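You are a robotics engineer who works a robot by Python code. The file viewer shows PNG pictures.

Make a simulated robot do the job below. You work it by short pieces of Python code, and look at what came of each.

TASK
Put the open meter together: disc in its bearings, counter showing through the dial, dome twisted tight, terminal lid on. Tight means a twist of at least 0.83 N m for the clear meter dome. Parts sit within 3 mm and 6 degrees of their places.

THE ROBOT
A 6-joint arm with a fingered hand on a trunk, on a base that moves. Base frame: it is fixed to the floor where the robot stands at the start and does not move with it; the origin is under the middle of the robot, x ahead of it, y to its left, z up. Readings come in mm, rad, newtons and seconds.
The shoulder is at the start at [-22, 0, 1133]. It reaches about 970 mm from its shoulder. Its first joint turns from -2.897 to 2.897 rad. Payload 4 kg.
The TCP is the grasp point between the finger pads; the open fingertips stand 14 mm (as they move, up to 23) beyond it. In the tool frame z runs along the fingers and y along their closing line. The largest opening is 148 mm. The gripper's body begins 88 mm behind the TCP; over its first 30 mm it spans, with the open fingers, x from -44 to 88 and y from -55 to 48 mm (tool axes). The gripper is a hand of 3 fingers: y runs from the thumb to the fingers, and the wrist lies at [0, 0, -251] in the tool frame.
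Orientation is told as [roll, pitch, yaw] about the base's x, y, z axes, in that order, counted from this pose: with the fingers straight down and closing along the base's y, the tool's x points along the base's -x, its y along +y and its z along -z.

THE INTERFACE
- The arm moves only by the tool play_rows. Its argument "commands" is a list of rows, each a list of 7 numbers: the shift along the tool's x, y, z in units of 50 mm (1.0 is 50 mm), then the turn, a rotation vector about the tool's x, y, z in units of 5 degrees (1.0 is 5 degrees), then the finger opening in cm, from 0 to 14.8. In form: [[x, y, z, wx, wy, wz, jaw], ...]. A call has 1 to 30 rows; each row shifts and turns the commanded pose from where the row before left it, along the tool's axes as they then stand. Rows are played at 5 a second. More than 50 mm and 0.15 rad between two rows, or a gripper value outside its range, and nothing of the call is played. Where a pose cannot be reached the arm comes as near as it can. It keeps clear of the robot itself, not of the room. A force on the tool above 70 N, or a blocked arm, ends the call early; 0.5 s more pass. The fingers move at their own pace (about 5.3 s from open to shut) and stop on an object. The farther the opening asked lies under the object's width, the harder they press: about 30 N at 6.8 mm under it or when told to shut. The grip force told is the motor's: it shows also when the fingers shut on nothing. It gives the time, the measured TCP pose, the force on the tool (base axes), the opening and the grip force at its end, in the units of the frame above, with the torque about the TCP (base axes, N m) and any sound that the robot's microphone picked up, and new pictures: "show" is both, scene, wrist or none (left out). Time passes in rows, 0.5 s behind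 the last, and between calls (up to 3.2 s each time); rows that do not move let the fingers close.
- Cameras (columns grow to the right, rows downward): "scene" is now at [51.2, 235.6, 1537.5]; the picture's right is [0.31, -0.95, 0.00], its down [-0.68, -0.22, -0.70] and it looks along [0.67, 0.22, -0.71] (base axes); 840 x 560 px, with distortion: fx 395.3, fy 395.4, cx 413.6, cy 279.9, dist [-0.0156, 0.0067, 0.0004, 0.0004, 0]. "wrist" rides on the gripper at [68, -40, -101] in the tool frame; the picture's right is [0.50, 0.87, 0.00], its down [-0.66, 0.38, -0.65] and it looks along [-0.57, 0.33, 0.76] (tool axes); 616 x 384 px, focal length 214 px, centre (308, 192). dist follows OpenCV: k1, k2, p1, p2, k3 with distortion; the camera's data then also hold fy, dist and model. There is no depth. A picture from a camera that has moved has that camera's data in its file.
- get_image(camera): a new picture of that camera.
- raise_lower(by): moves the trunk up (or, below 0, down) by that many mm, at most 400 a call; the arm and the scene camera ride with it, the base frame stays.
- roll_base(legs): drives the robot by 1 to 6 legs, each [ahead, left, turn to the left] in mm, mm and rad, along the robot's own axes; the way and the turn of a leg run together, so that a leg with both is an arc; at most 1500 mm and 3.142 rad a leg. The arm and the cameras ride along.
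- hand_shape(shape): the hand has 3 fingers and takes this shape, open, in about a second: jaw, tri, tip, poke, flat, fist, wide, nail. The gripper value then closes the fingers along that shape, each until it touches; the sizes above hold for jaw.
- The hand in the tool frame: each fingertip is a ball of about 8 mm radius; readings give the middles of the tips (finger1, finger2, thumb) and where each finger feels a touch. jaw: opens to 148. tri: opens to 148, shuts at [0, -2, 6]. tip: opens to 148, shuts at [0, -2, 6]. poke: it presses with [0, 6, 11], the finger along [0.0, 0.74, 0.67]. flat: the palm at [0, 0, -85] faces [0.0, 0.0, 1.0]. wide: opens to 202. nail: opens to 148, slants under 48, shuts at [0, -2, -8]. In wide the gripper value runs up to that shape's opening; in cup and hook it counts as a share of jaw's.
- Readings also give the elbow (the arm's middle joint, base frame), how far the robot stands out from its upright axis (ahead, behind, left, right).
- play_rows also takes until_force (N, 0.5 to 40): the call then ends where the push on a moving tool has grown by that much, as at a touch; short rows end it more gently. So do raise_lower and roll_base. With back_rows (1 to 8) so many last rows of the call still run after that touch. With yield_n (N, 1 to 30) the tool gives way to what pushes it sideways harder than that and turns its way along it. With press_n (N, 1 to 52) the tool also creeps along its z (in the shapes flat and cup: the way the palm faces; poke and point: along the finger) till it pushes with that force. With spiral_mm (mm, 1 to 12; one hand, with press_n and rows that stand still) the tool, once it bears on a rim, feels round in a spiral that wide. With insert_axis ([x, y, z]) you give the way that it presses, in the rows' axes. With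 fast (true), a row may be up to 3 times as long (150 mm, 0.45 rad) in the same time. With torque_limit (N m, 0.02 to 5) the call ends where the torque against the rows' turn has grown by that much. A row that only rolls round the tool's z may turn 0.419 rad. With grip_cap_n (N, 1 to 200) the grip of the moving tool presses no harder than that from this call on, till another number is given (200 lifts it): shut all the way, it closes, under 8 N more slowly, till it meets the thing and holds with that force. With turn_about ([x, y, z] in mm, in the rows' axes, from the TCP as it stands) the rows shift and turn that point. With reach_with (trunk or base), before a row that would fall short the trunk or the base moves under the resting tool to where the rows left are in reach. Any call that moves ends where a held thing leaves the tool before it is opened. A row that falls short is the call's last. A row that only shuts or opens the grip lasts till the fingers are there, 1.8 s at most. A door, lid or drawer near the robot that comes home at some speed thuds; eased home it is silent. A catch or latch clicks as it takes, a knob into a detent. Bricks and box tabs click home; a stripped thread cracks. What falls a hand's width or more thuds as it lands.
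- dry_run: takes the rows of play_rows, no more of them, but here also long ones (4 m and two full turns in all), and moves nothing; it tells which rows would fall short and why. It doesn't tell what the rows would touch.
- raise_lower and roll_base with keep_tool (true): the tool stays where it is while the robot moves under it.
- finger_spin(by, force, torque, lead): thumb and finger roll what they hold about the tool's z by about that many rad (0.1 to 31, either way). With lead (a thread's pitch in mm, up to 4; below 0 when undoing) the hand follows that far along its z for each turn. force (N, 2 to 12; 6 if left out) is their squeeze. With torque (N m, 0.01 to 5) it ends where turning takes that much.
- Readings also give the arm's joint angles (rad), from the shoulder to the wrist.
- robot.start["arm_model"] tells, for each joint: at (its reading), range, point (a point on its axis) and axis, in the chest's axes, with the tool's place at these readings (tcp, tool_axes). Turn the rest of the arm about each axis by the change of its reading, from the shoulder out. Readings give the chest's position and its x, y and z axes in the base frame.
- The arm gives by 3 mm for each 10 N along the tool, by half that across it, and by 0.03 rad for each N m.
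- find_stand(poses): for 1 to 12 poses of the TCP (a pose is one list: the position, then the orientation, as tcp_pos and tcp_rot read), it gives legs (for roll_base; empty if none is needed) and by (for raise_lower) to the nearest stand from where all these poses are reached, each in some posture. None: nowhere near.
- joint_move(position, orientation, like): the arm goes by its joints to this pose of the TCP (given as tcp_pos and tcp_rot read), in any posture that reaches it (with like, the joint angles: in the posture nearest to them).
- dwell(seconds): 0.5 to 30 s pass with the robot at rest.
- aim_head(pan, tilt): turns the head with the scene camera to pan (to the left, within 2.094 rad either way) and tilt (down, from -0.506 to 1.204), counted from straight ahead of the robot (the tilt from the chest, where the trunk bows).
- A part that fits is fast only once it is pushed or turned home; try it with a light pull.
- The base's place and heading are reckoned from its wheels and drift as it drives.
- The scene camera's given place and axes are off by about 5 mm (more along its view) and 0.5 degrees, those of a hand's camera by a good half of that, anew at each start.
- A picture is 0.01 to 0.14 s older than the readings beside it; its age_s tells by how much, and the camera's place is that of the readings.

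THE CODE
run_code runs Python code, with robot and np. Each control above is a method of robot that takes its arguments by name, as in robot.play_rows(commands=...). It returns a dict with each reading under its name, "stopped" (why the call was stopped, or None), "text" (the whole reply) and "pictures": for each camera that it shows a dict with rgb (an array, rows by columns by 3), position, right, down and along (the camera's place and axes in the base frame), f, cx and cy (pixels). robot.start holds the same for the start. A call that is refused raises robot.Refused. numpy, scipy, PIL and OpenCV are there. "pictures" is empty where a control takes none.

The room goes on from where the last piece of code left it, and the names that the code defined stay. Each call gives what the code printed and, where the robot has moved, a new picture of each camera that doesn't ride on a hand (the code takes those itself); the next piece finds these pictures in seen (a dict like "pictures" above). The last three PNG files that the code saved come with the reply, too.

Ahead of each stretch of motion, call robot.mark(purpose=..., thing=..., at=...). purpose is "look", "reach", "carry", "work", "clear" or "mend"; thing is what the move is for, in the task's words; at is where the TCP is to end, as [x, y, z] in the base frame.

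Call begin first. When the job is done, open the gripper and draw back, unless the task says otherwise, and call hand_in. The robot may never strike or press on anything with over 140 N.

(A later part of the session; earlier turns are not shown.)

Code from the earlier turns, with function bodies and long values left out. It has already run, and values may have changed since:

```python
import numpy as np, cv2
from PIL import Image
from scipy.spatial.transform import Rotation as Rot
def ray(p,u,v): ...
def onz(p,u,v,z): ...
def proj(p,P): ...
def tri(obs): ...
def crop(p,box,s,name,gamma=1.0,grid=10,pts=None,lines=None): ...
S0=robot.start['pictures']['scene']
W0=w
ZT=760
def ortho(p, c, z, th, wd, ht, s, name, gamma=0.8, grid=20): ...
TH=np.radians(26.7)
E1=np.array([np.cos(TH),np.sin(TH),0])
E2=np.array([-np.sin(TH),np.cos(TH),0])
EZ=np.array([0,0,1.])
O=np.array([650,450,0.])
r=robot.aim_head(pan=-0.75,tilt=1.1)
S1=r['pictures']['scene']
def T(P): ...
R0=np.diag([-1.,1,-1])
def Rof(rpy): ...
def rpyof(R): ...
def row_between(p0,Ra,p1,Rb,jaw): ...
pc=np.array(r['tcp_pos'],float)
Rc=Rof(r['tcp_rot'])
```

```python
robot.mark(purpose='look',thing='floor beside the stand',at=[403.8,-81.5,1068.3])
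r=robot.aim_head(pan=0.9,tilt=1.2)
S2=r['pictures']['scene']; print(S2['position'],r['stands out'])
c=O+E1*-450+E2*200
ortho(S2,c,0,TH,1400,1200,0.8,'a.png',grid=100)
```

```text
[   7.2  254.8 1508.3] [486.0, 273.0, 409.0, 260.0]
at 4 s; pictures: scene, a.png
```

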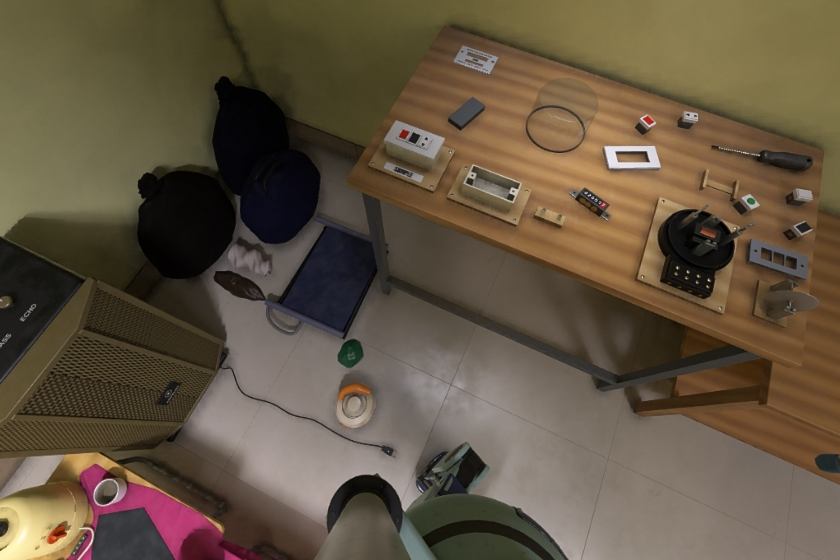

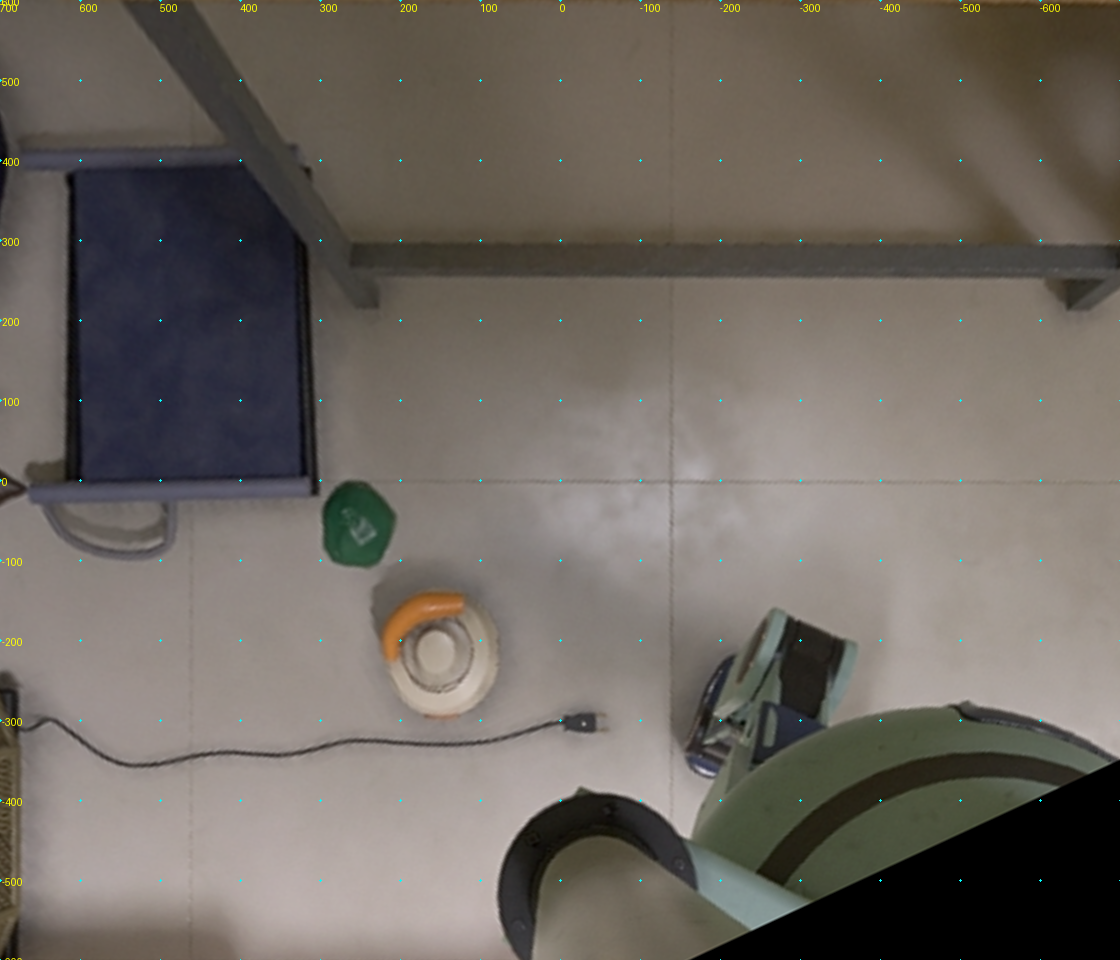

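```python
goal=O+E1*-385+E2*150
robot.mark(purpose='reach',thing='disc',at=[float(v) for v in (goal+E1*405-E2*83+EZ*1068)])
th=TH
V=np.array([[np.sin(th)/th,-(1-np.cos(th))/th],[(1-np.cos(th))/th,np.sin(th)/th]])
mid=(O+E1*-490+E2*70)[:2]-np.array([-1.5,1.9])
al=np.linalg.solve(V,mid); print(al)
r=robot.roll_base(legs=[[al[0],al[1],th]])
print(r['stopped'],r['robot x, y, heading'],mid)
S3=r['pictures']['scene']; W3=robot.get_image(camera='wrist')['pictures']['wrist']
Image.fromarray(W3['rgb']).save('a.png')
print(r['text'])
```

```text
[246.66462308 242.71890109]
stopped in leg 1: the robot was blocked (the scanner: something stands in the base's way); the commanded pose is now the measured one [161.4, 235.9, 0.379] [182.29568982 290.46968786]
time_s: 10.7
tcp_pos: [566.5, 305.7, 1068.7]
tcp_rot: [-0.001, 0.0, 0.38]
ft_force: [0.8, -0.2, 0.5]
torque: [-0.01, 0.01, -0.01]
finger_gap: 147.7
finger_force: 0.0
shape: jaw
fingertips: [[71.0, 40.4, 6.4], [-71.7, 41.5, 6.2], [0.5, -81.8, 6.3]]
joint angles: [0.201, 0.126, 0.0, 1.936, 0.03, 0.958, -1.787]
elbow: [266.0, 254.9, 1485.3]
trunk travel left (down, up): [-282.0, 35.0]
robot x, y, heading: [161.4, 235.9, 0.379]
stands out: [486.0, 273.0, 409.0, 260.0]
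chest position: [113.1, 211.5, 1137.8]
chest axes: [[0.921, 0.3692, -0.1244], [-0.3721, 0.9282, 0.0], [0.1155, 0.0463, 0.9922]]
head pan, tilt: [0.902, 1.201]
stops so far: 1
stopped in leg 1: the robot was blocked (the scanner: something stands in the base's way); the commanded pose is now the measured one
at 11 s; pictures: scene, a.png
```

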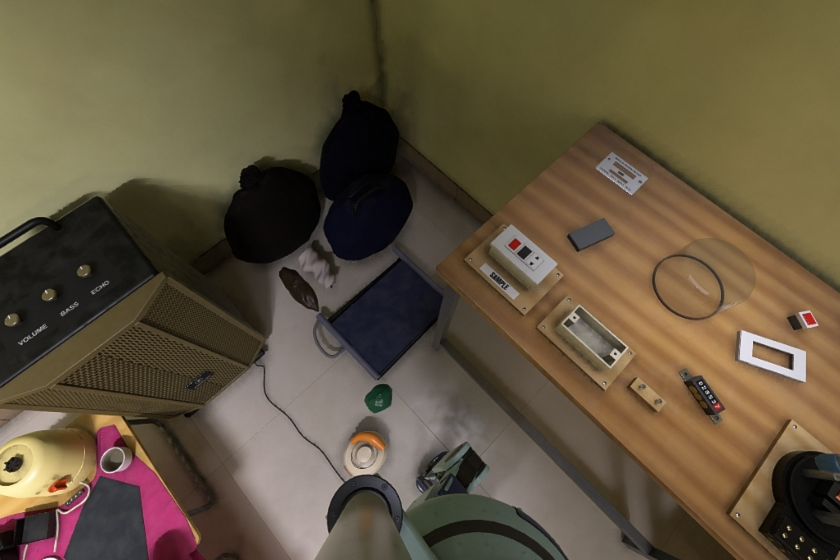

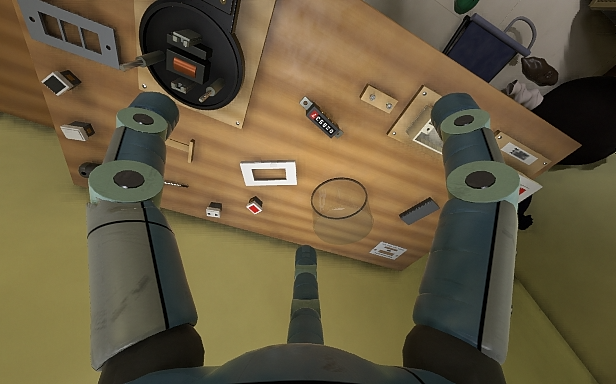

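```python
b=np.array([161.4,235.9,0]);print(T(b))
ortho(S3,b,0,TH,1400,1000,0.9,'a.png',grid=100)
print(T(onz(S3,437,265,760)), T(onz(S0,183.5,437,ZT)))
crop(S3,(560,130,780,330),6,'b.png',0.8,grid=20)
crop(W3,(110,0,290,135),8,'c.png',0.7,grid=10)
```

```text
[-532.7   28.3    0. ]
[-250.6  479.2  760. ] [-238.4  481.   760. ]
at 11 s; pictures: a.png, b.png, c.png
```

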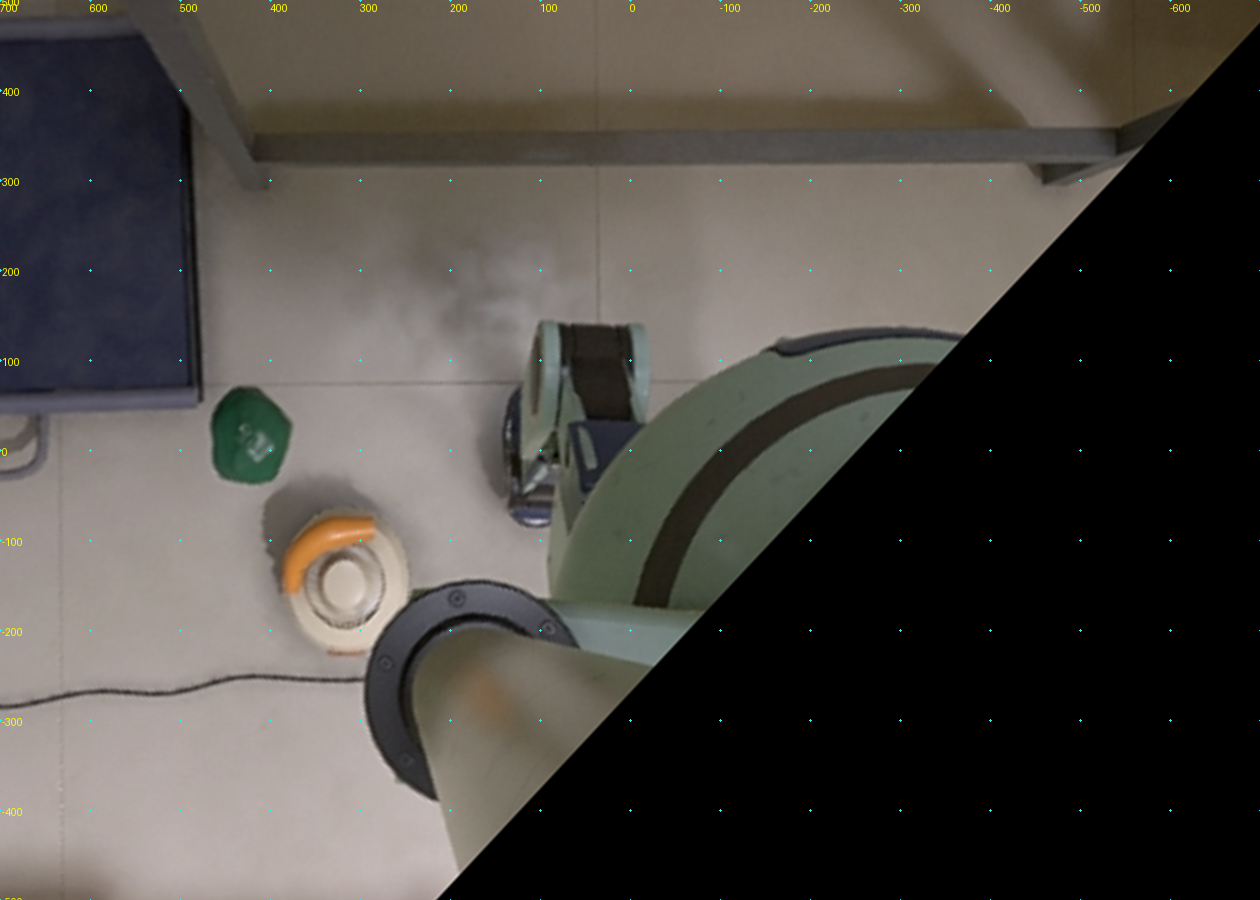

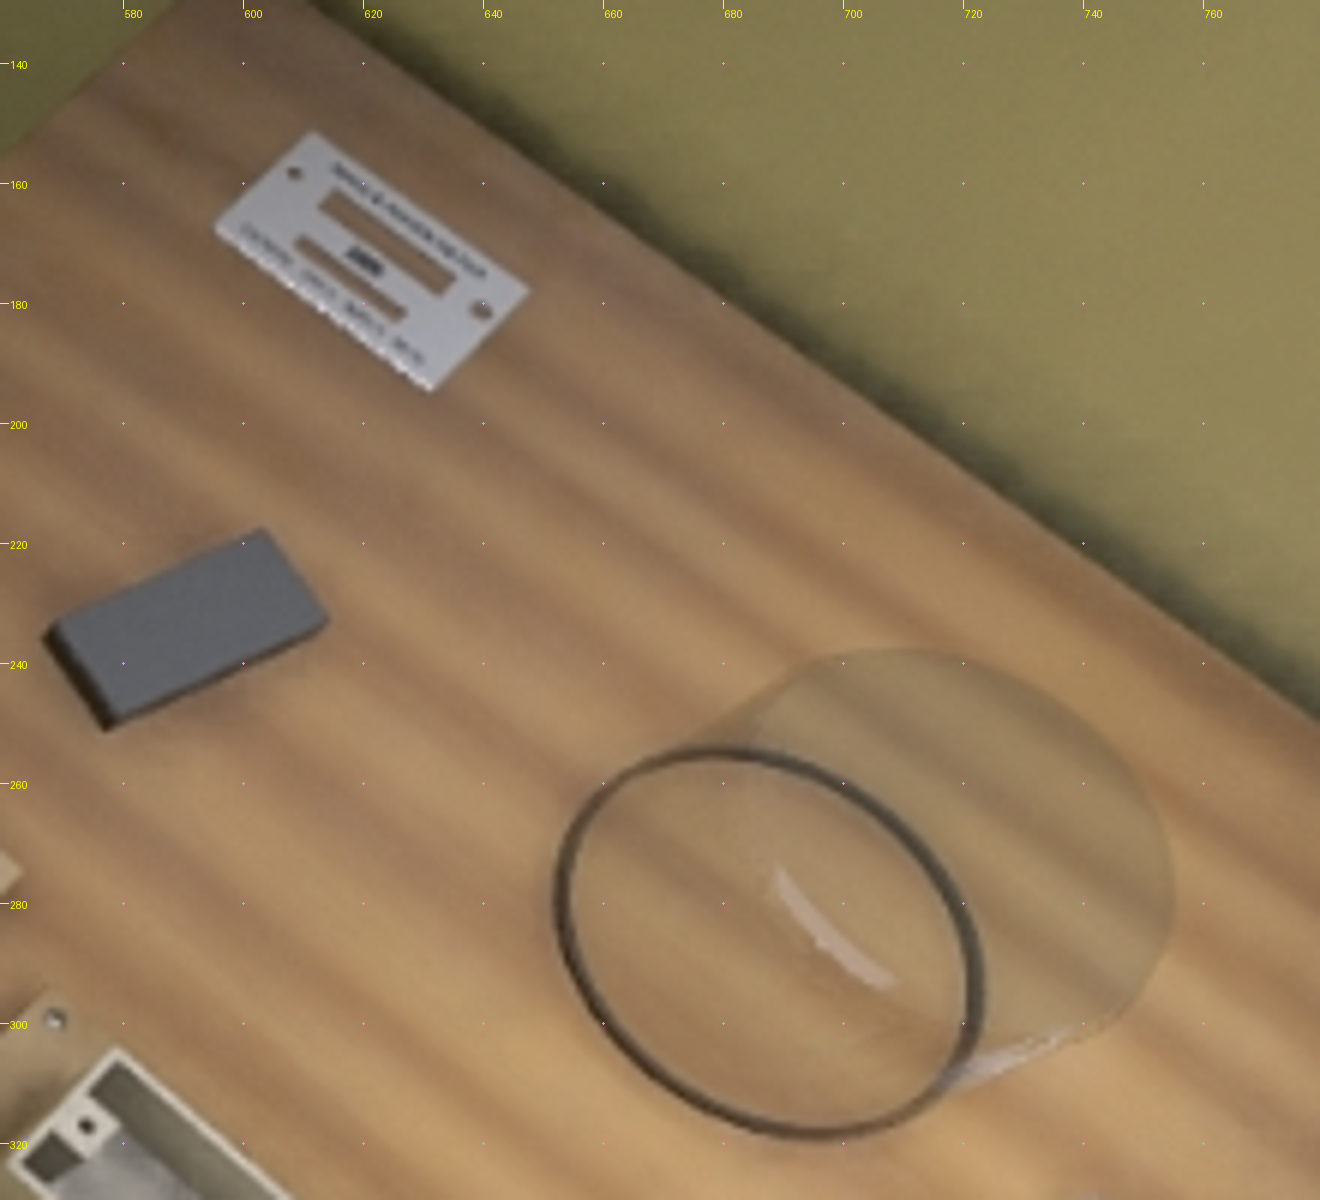

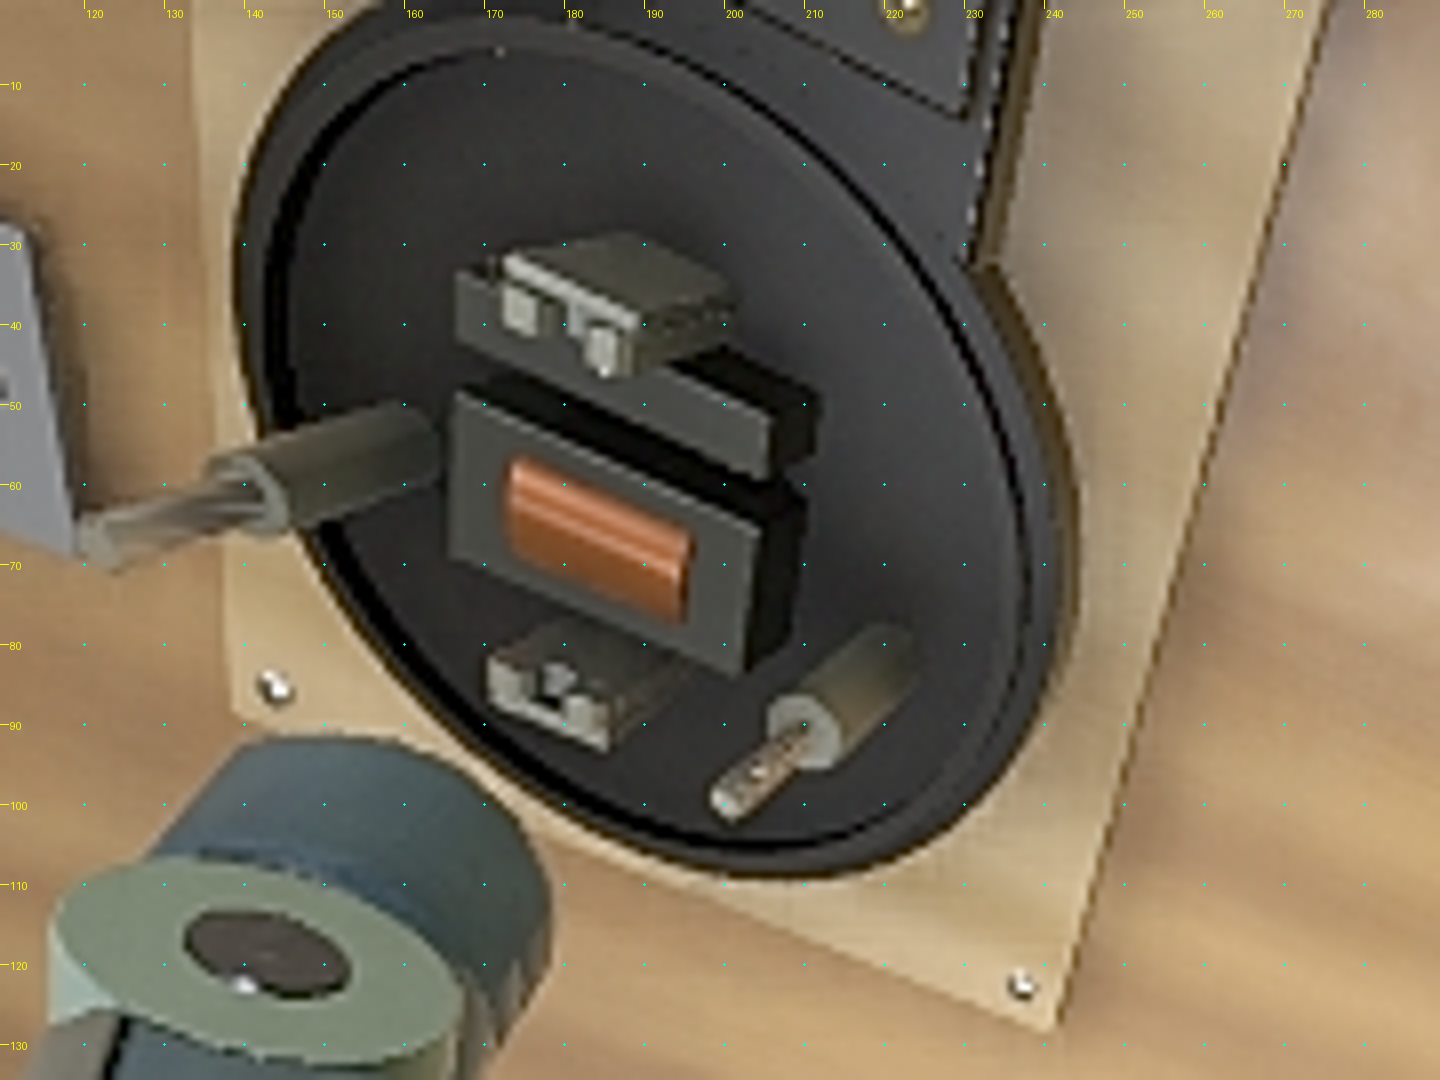

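```python
robot.mark(purpose='reach',thing='disc',at=[float(v) for v in (O+E1*5+E2*30+EZ*1068)])
r=robot.roll_base(legs=[[85,22,0.087],[50,62,0]])
print(r['stopped'],r['robot x, y, heading'],T([*r['robot x, y, heading'][:2],0]))
S4=r['pictures']['scene']
Image.fromarray(S4['rgb']).save('b.png')
r=robot.aim_head(pan=-0.62,tilt=0.85)
S5=r['pictures']['scene']; W5=robot.get_image(camera='wrist')['pictures']['wrist']
Image.fromarray(W5['rgb']).save('a.png')
print(r['text'])
```

```text
None [247.3, 364.6, 0.468] [-398.1  104.6    0. ]
time_s: 15.0
tcp_pos: [644.2, 473.8, 1067.0]
tcp_rot: [-0.001, 0.0, 0.47]
ft_force: [-0.6, -0.3, 0.2]
torque: [-0.02, 0.02, 0.0]
finger_gap: 147.7
finger_force: 0.1
shape: jaw
fingertips: [[71.0, 40.4, 6.4], [-71.7, 41.5, 6.2], [0.5, -81.8, 6.3]]
joint angles: [0.201, 0.126, 0.0, 1.936, 0.03, 0.958, -1.787]
elbow: [348.2, 398.3, 1484.8]
trunk travel left (down, up): [-282.0, 35.0]
robot x, y, heading: [247.3, 364.9, 0.468]
stands out: [486.0, 273.0, 358.0, 260.0]
chest position: [200.9, 342.2, 1137.4]
chest axes: [[0.8851, 0.4484, -0.1244], [-0.4519, 0.8921, 0.0], [0.111, 0.0562, 0.9922]]
head pan, tilt: [-0.621, 0.848]
stops so far: 1
at 15 s; pictures: scene, b.png, a.png
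```

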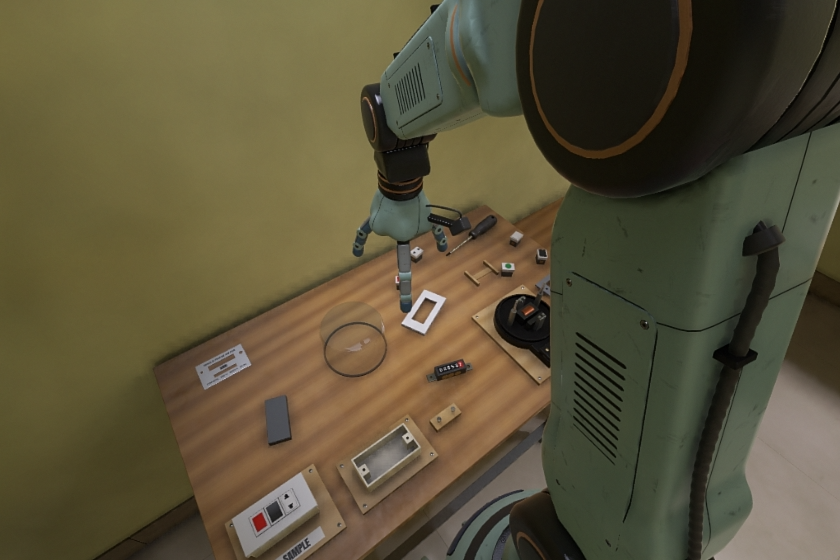

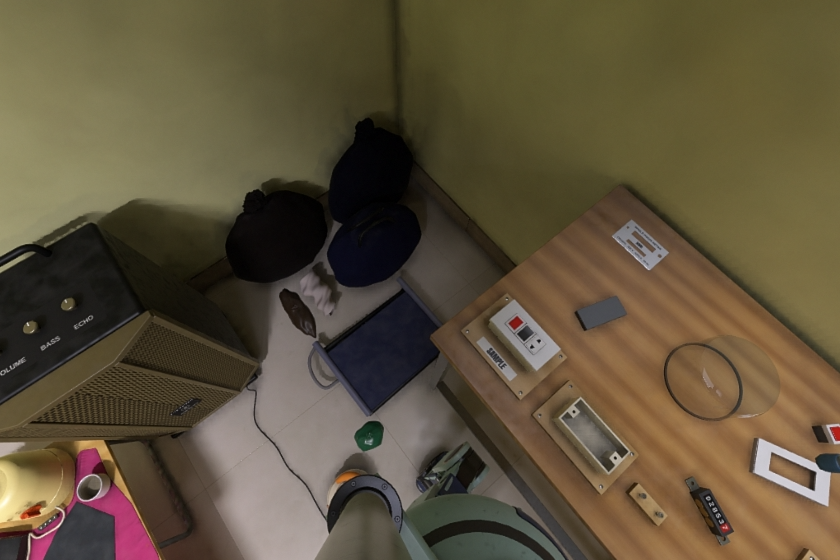

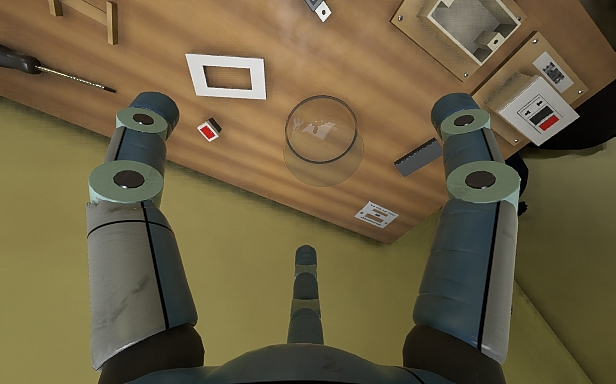

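```python
ortho(S5,O,ZT,TH,1200,700,1.3,'a.png',grid=50)
for k,o in {'dial':[(S5,223.5,367),(W5,376.5,215),(S4,640.5,245)],'tabFL':[(S5,153.5,367),(W5,390,244.5),(S4,619,184.5)]}.items():
    Q,e=tri(o);print(k,Q.round(1),T(Q),e)
st=r
def cur(): return np.array(st['tcp_pos'],float),Rof(st['tcp_rot'])
pc,Rc=cur()
Q=onz(S5,223.5,367,760)
for z in (768,800,900):
    print(robot.dry_run(commands=[row_between(pc,Rc,[Q[0],Q[1],z],Rof([0,0,TH-1.57]),100)])['text'])
print(np.linalg.norm(Q[:2]-(np.array(st['chest position'])+30*np.array(st['chest axes'][0]))[:2]))
```

```text
dial [677.1 862.6 774.8] [209.6 356.4 774.8] [5.7, 1.5, 7.2]
tabFL [ 692.5 1010.   776.9] [289.6 481.2 776.9] [9.4, 0.5, 9.3]
every row is in reach
fingertips at the last pose, as now bent (base frame): [[697.0, 957.0, 764.0], [760.0, 830.0, 764.0], [618.0, 839.0, 764.0]]
every row is in reach
fingertips at the last pose, as now bent (base frame): [[697.0, 957.0, 796.0], [760.0, 830.0, 796.0], [618.0, 839.0, 796.0]]
every row is in reach
fingertips at the last pose, as now bent (base frame): [[697.0, 957.0, 896.0], [760.0, 830.0, 896.0], [619.0, 838.0, 896.0]]
695.8975098143505
at 15 s; pictures: scene, a.png
```

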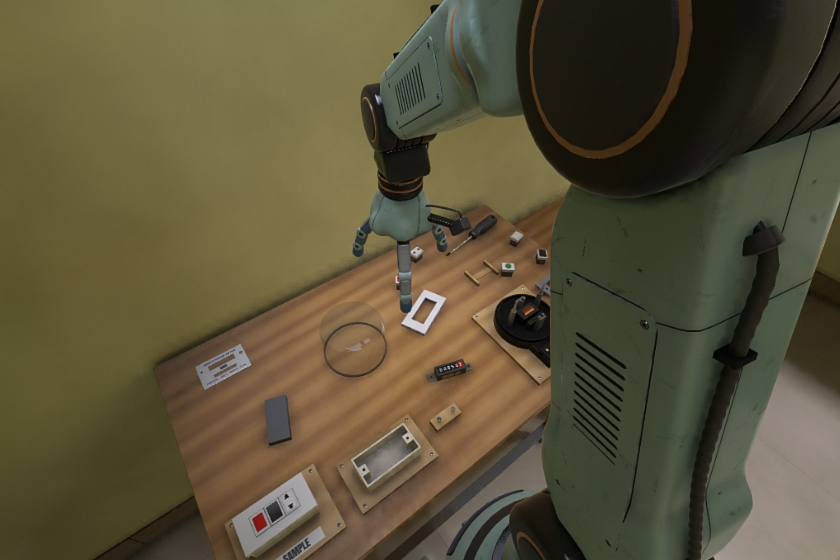

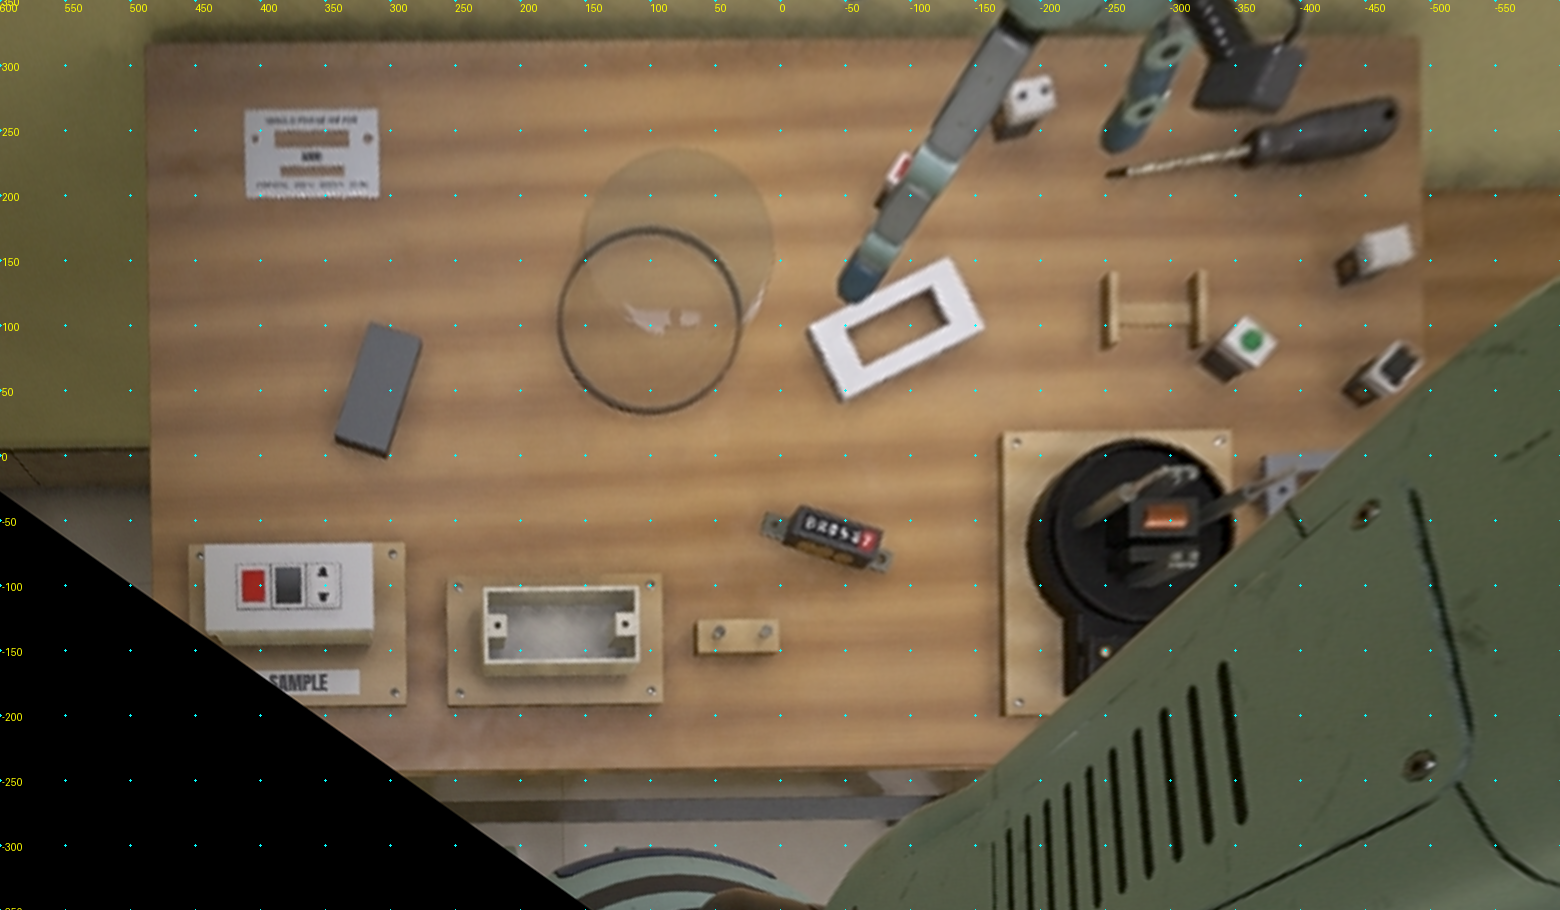

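```python
from scipy.spatial.transform import Slerp
from scipy.interpolate import CubicSpline, PchipInterpolator
def B(a,b,z): return O+E1*a+E2*b+EZ*z
def Ry(deg): return Rof([0,0,TH+np.radians(deg)])
cmd={'p':np.array(st['tcp_pos'],float),'R':Rof(st['tcp_rot']),'j':148.}
LOG=[]
def brief(r):
    print('stop',r['stopped'],'| T',T(r['tcp_pos']),'rot',np.degrees(np.array(r['tcp_rot'])-[0,0,TH]).round(2),'F',r['ft_force'],'M',r['torque'],'gap',r['finger_gap'],'ff',r['finger_force'],'tips',r['fingertips'])
    skip=('time_s','tcp_','ft_force:','torque:','finger_gap','finger_force','shape','fingertips','elbow','trunk','robot x','stands','chest','head','stops so')
    for l in r['text'].split('\n'):
        if not l.startswith(skip): print('   ',l)
def play(poses,jaws,quiet=False,**kw):
    global st
    rows=[];p,R=cmd['p'],cmd['R']
    for (p1,R1),j in zip(poses,jaws):
        rows.append([float(x) for x in row_between(p,R,p1,R1,j)]);p,R=np.array(p1,float),R1
    r=robot.play_rows(commands=rows,**kw); st=r; LOG.append({k:v for k,v in r.items() if k!='pictures'})
    cmd['j']=jaws[-1]
    if r['stopped'] or 'press_n' in kw or 'yield_n' in kw: cmd['p'],cmd['R']=cur()
    else: cmd['p'],cmd['R']=p,R
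    if not quiet: brief(r)
    return r
def plan(pts,R1=None,step=35,rstep=0.11,nmin=2):
    P=np.array([cmd['p']]+[np.array(q,float) for q in pts]); R1=cmd['R'] if R1 is None else R1
    s=np.r_[0,np.cumsum(np.linalg.norm(np.diff(P,axis=0),axis=1)+1e-6)]
    f=PchipInterpolator(s/s[-1],P)
    ang=np.linalg.norm(Rot.from_matrix(cmd['R'].T@R1).as_rotvec())
    n=int(max(nmin,np.ceil(1.3*s[-1]/step),np.ceil(1.3*ang/rstep)))
    t=np.arange(1,n+1)/n; u=0.45*t+0.55*(3*t*t-2*t**3)
    sl=Slerp([0,1],Rot.from_matrix([cmd['R'],R1]))
    return [(f(x),sl(min(x,1)).as_matrix()) for x in u]
def go(pts,R1=None,jaw=None,step=35,rstep=0.13,nmin=2,hold=0,**kw):
    ps=plan(pts,R1,step,rstep,nmin); ps+= [ps[-1]]*hold
    return play(ps,[cmd['j'] if jaw is None else jaw]*len(ps),**kw)
V={}
def snap(name,n=4,cam='wrist'):
    ims=[robot.get_image(camera=cam)['pictures'][cam] for _ in range(n)]
    p=dict(ims[-1]); p['rgb']=np.mean([i['rgb'].astype(float) for i in ims[min(1,n-1):]],0)
    p['tcp'],p['R']=cur(); p['tips']=np.array(st['fingertips']); V[name]=p
    return p
def show(p,name='a.png',s=2,gamma=0.8): crop(p,(0,0,p['rgb'].shape[1],p['rgb'].shape[0]),s,name,gamma,grid=50)
robot.mark(purpose='reach',thing='disc',at=B(-130,-425,835).tolist())
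go([B(-75,-225,945)],Ry(-90),jaw=110)
p=snap('m1');show(p)
print(cmd['p'],p['tcp'],p['position'],p['R'].T@(p['position']-p['tcp']))
```

```text
stop None | T [ -76.  -224.3  946.5] rot [  0.34   0.17 -90.07] F [0.1, 0.4, -0.4] M [-0.01, 0.0, -0.01] gap 107.3 ff 0.0 tips [[54.6, 30.8, 6.1], [-54.4, 30.3, 5.5], [0.1, -62.9, 5.2]]
    joint angles: [0.784, 0.445, 0.0, 1.904, 0.143, 0.709, -0.883]
    joints allow a turn about the tool's z of: [3.84, -2.094]
[684.09392056 215.29251273 945.        ] [682.9 215.5 946.5] [ 617.4  259.  1047.5] [  68.54767144  -38.44735298 -101.02731209]
at 19 s; pictures: scene, a.png
```

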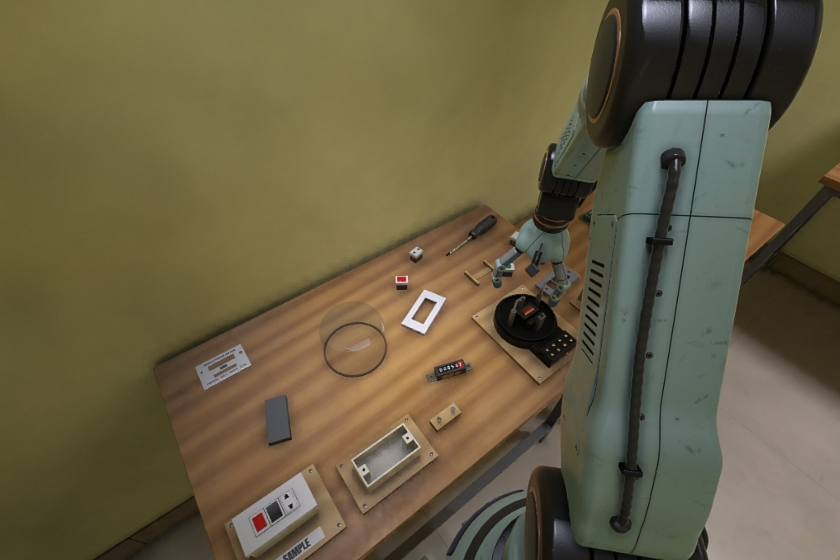

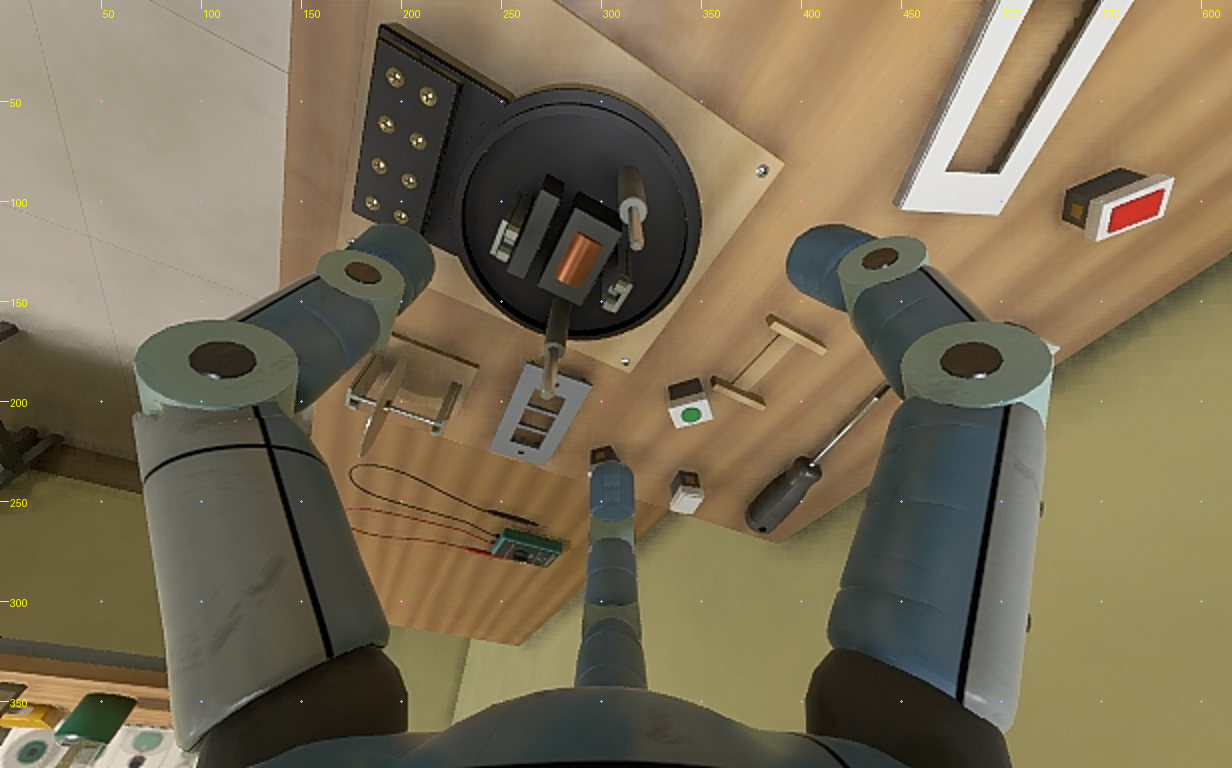

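```python
def CM(p): return np.stack([p['right'],p['down'],p['along']],1)
Rs=Rof(robot.start['tcp_rot']); Rct=Rs.T@CM(W0); print(Rct, Rs.T@(W0['position']-robot.start['tcp_pos']))
Rt=CM(p)@Rct.T
print(st['tcp_rot'],Rot.from_matrix(Rt@R0.T).as_euler('xyz'),Rot.from_matrix(Rt@R0.T).as_euler('XYZ'),Rt.T@(p['position']-p['tcp']))
q=robot.get_image(camera='wrist');print(q['text'],q['taken'])
crop(p,(225,65,355,210),9,'a.png',0.7)
crop(p,(160,155,250,235),14,'b.png',0.9)
print(np.abs(q['pictures']['wrist']['rgb']-p['rgb']).mean())
```

```text
[[ 0.50039935 -0.65615317 -0.56484282]
 [ 0.8658      0.3785      0.3272    ]
 [-0.0009004  -0.65284417  0.75746522]] [  67.39916627  -40.6        -100.86744959]
[0.006, 0.003, -1.106] [ 4.20102660e-03  8.86576000e-04 -1.10788104e+00] [ 0.00266928 -0.00336298 -1.10787841] [  68.25773071  -38.7491044  -101.09485748]
taken 
2.568948882425445
at 19 s; pictures: a.png, b.png
```

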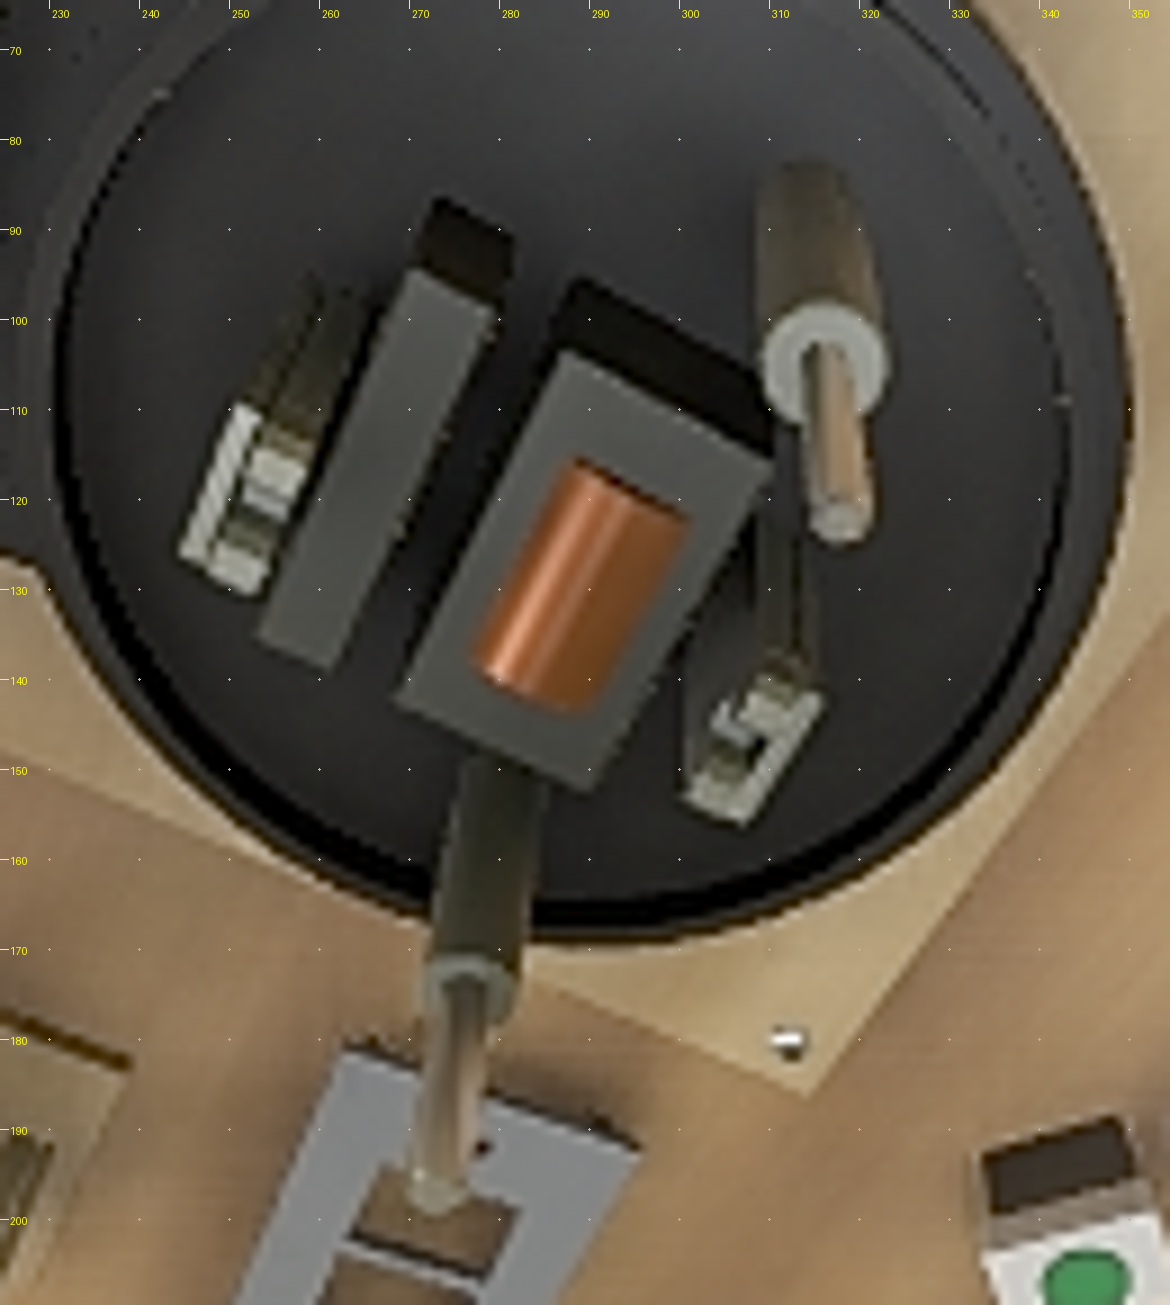

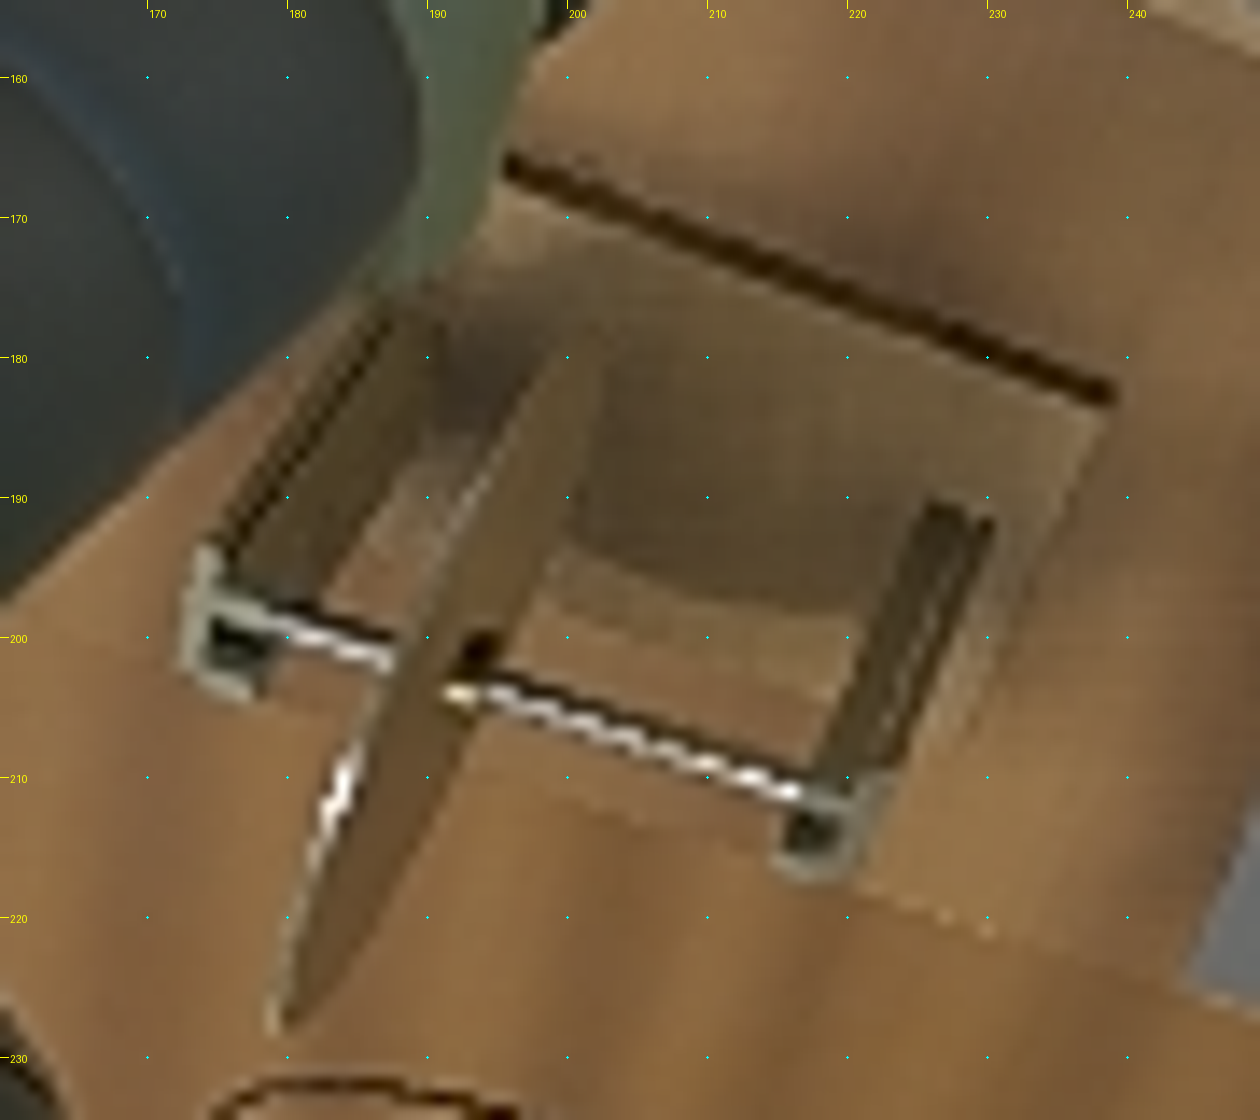

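```python
tct=Rs.T@(W0['position']-robot.start['tcp_pos'])
U_,_,Vt_=np.linalg.svd(Rct);Rct=U_@Vt_
def toolpose(p):
    U_,_,Vt_=np.linalg.svd(CM(p)@Rct.T);R=U_@Vt_
    return p['position']-R@tct,R
def snap(name,n=5,cam='wrist'):
    ims=[robot.get_image(camera=cam)['pictures'][cam] for _ in range(n)]
    p=dict(ims[-1]); p['rgb']=np.mean([i['rgb'].astype(float) for i in ims[min(2,n-1):]],0)
    if cam=='wrist':
        p['tcp'],p['R']=toolpose(p); p['tips']=np.array(st['fingertips'])
        print(name,'tcp',T(p['tcp']),np.degrees(rpyof(p['R'])-[0,0,TH]).round(2),'cmd',T(cmd['p']),'drift',np.abs(ims[-1]['position']-ims[min(2,n-1)]['position']).max().round(2))
    V[name]=p
    return p
p=snap('m1')
for k,o in {'disc_c':[(S0,596,329.5),(W0,273,217.8),(p,190,202)],'b_fr':[(S0,531,298.2),(W0,309.9,242.2),(p,312.2,180.8)],'b_fl':[(S0,473.1,304.8),(W0,360.5,244.2),(p,380.6,85)],
  'pinR':[(S0,537.3,290.3),(W0,325.8,263),(p,273.2,197.5)],'pinL':[(S0,501.6,294.5),(W0,361.2,263.8),(p,317.8,122.3)],
  'shR':[(S0,534.2,301.5),(W0,325,249.5),(p,276.3,175.3)],'shL':[(S0,498.8,304.8),(W0,357.6,250.5),(p,316.2,105)]}.items():
    Q,e=tri(o);print(k,T(Q),e)
for z in (800,805,810,815): print(z,T(onz(p,190,202,z)),T(onz(p,175,197.5,z)),T(onz(p,220,211.5,z)))
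```

```text
m1 tcp [ -74.1 -223.4  946.7] [ 2.400e-01  5.000e-02 -9.018e+01] cmd [ -75. -225.  945.] drift 0.0
disc_c [-152.8 -425.1  820.2] [8.0, 6.6, 3.4]
b_fr [  -2.9 -331.1  778.1] [4.4, 2.5, 2.4]
b_fl [  -2.7 -174.8  777.5] [1.9, 4.6, 3.6]
pinR [ -71.3 -296.9  886.9] [5.1, 3.2, 2.5]
pinL [ -72.2 -210.5  886.4] [2.6, 2.9, 1.7]
shR [ -72.2 -297.2  849.5] [4.7, 2.6, 2.5]
shL [ -70.9 -211.1  848. ] [3.0, 3.8, 3.0]
800 [-159.7 -451.5  800. ] [-181.7 -452.9  800. ] [-112.7 -449.7  800. ]
805 [-158.8 -445.6  805. ] [-180.4 -446.9  805. ] [-112.8 -443.8  805. ]
810 [-157.9 -439.6  810. ] [-179.  -440.9  810. ] [-112.8 -437.9  810. ]
815 [-157.  -433.6  815. ] [-177.7 -434.9  815. ] [-112.9 -431.9  815. ]
at 19 s; pictures: none, as the robot has not moved
```

```python
robot.mark(purpose='reach',thing='disc',at=B(-157,-432,845).tolist())
go([B(-135,-370,930),B(-157,-430,888)],jaw=40,step=25)
p=snap('d1');show(p)
crop(p,(220,60,400,220),7,'b.png',0.8)
```

```text
stop None | T [-157.5 -427.5  888.6] rot [-6.000e-02 -1.700e-01 -8.995e+01] F [0.2, -0.3, -0.1] M [0.02, -0.01, 0.02] gap 39.8 ff 0.0 tips [[24.0, 13.9, 6.4], [-24.2, 14.5, 5.5], [-0.1, -28.3, 5.7]]
    joint angles: [1.121, 0.824, 0.0, 1.426, 0.15, 0.841, -1.215]
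    joints allow a turn about the tool's z of: [4.189, -1.745]
d1 tcp [-156.4 -429.4  889.1] [-7.000e-02 -2.300e-01 -9.002e+01] cmd [-157. -430.  888.] drift 0.0
at 22 s; pictures: scene, a.png, b.png
```

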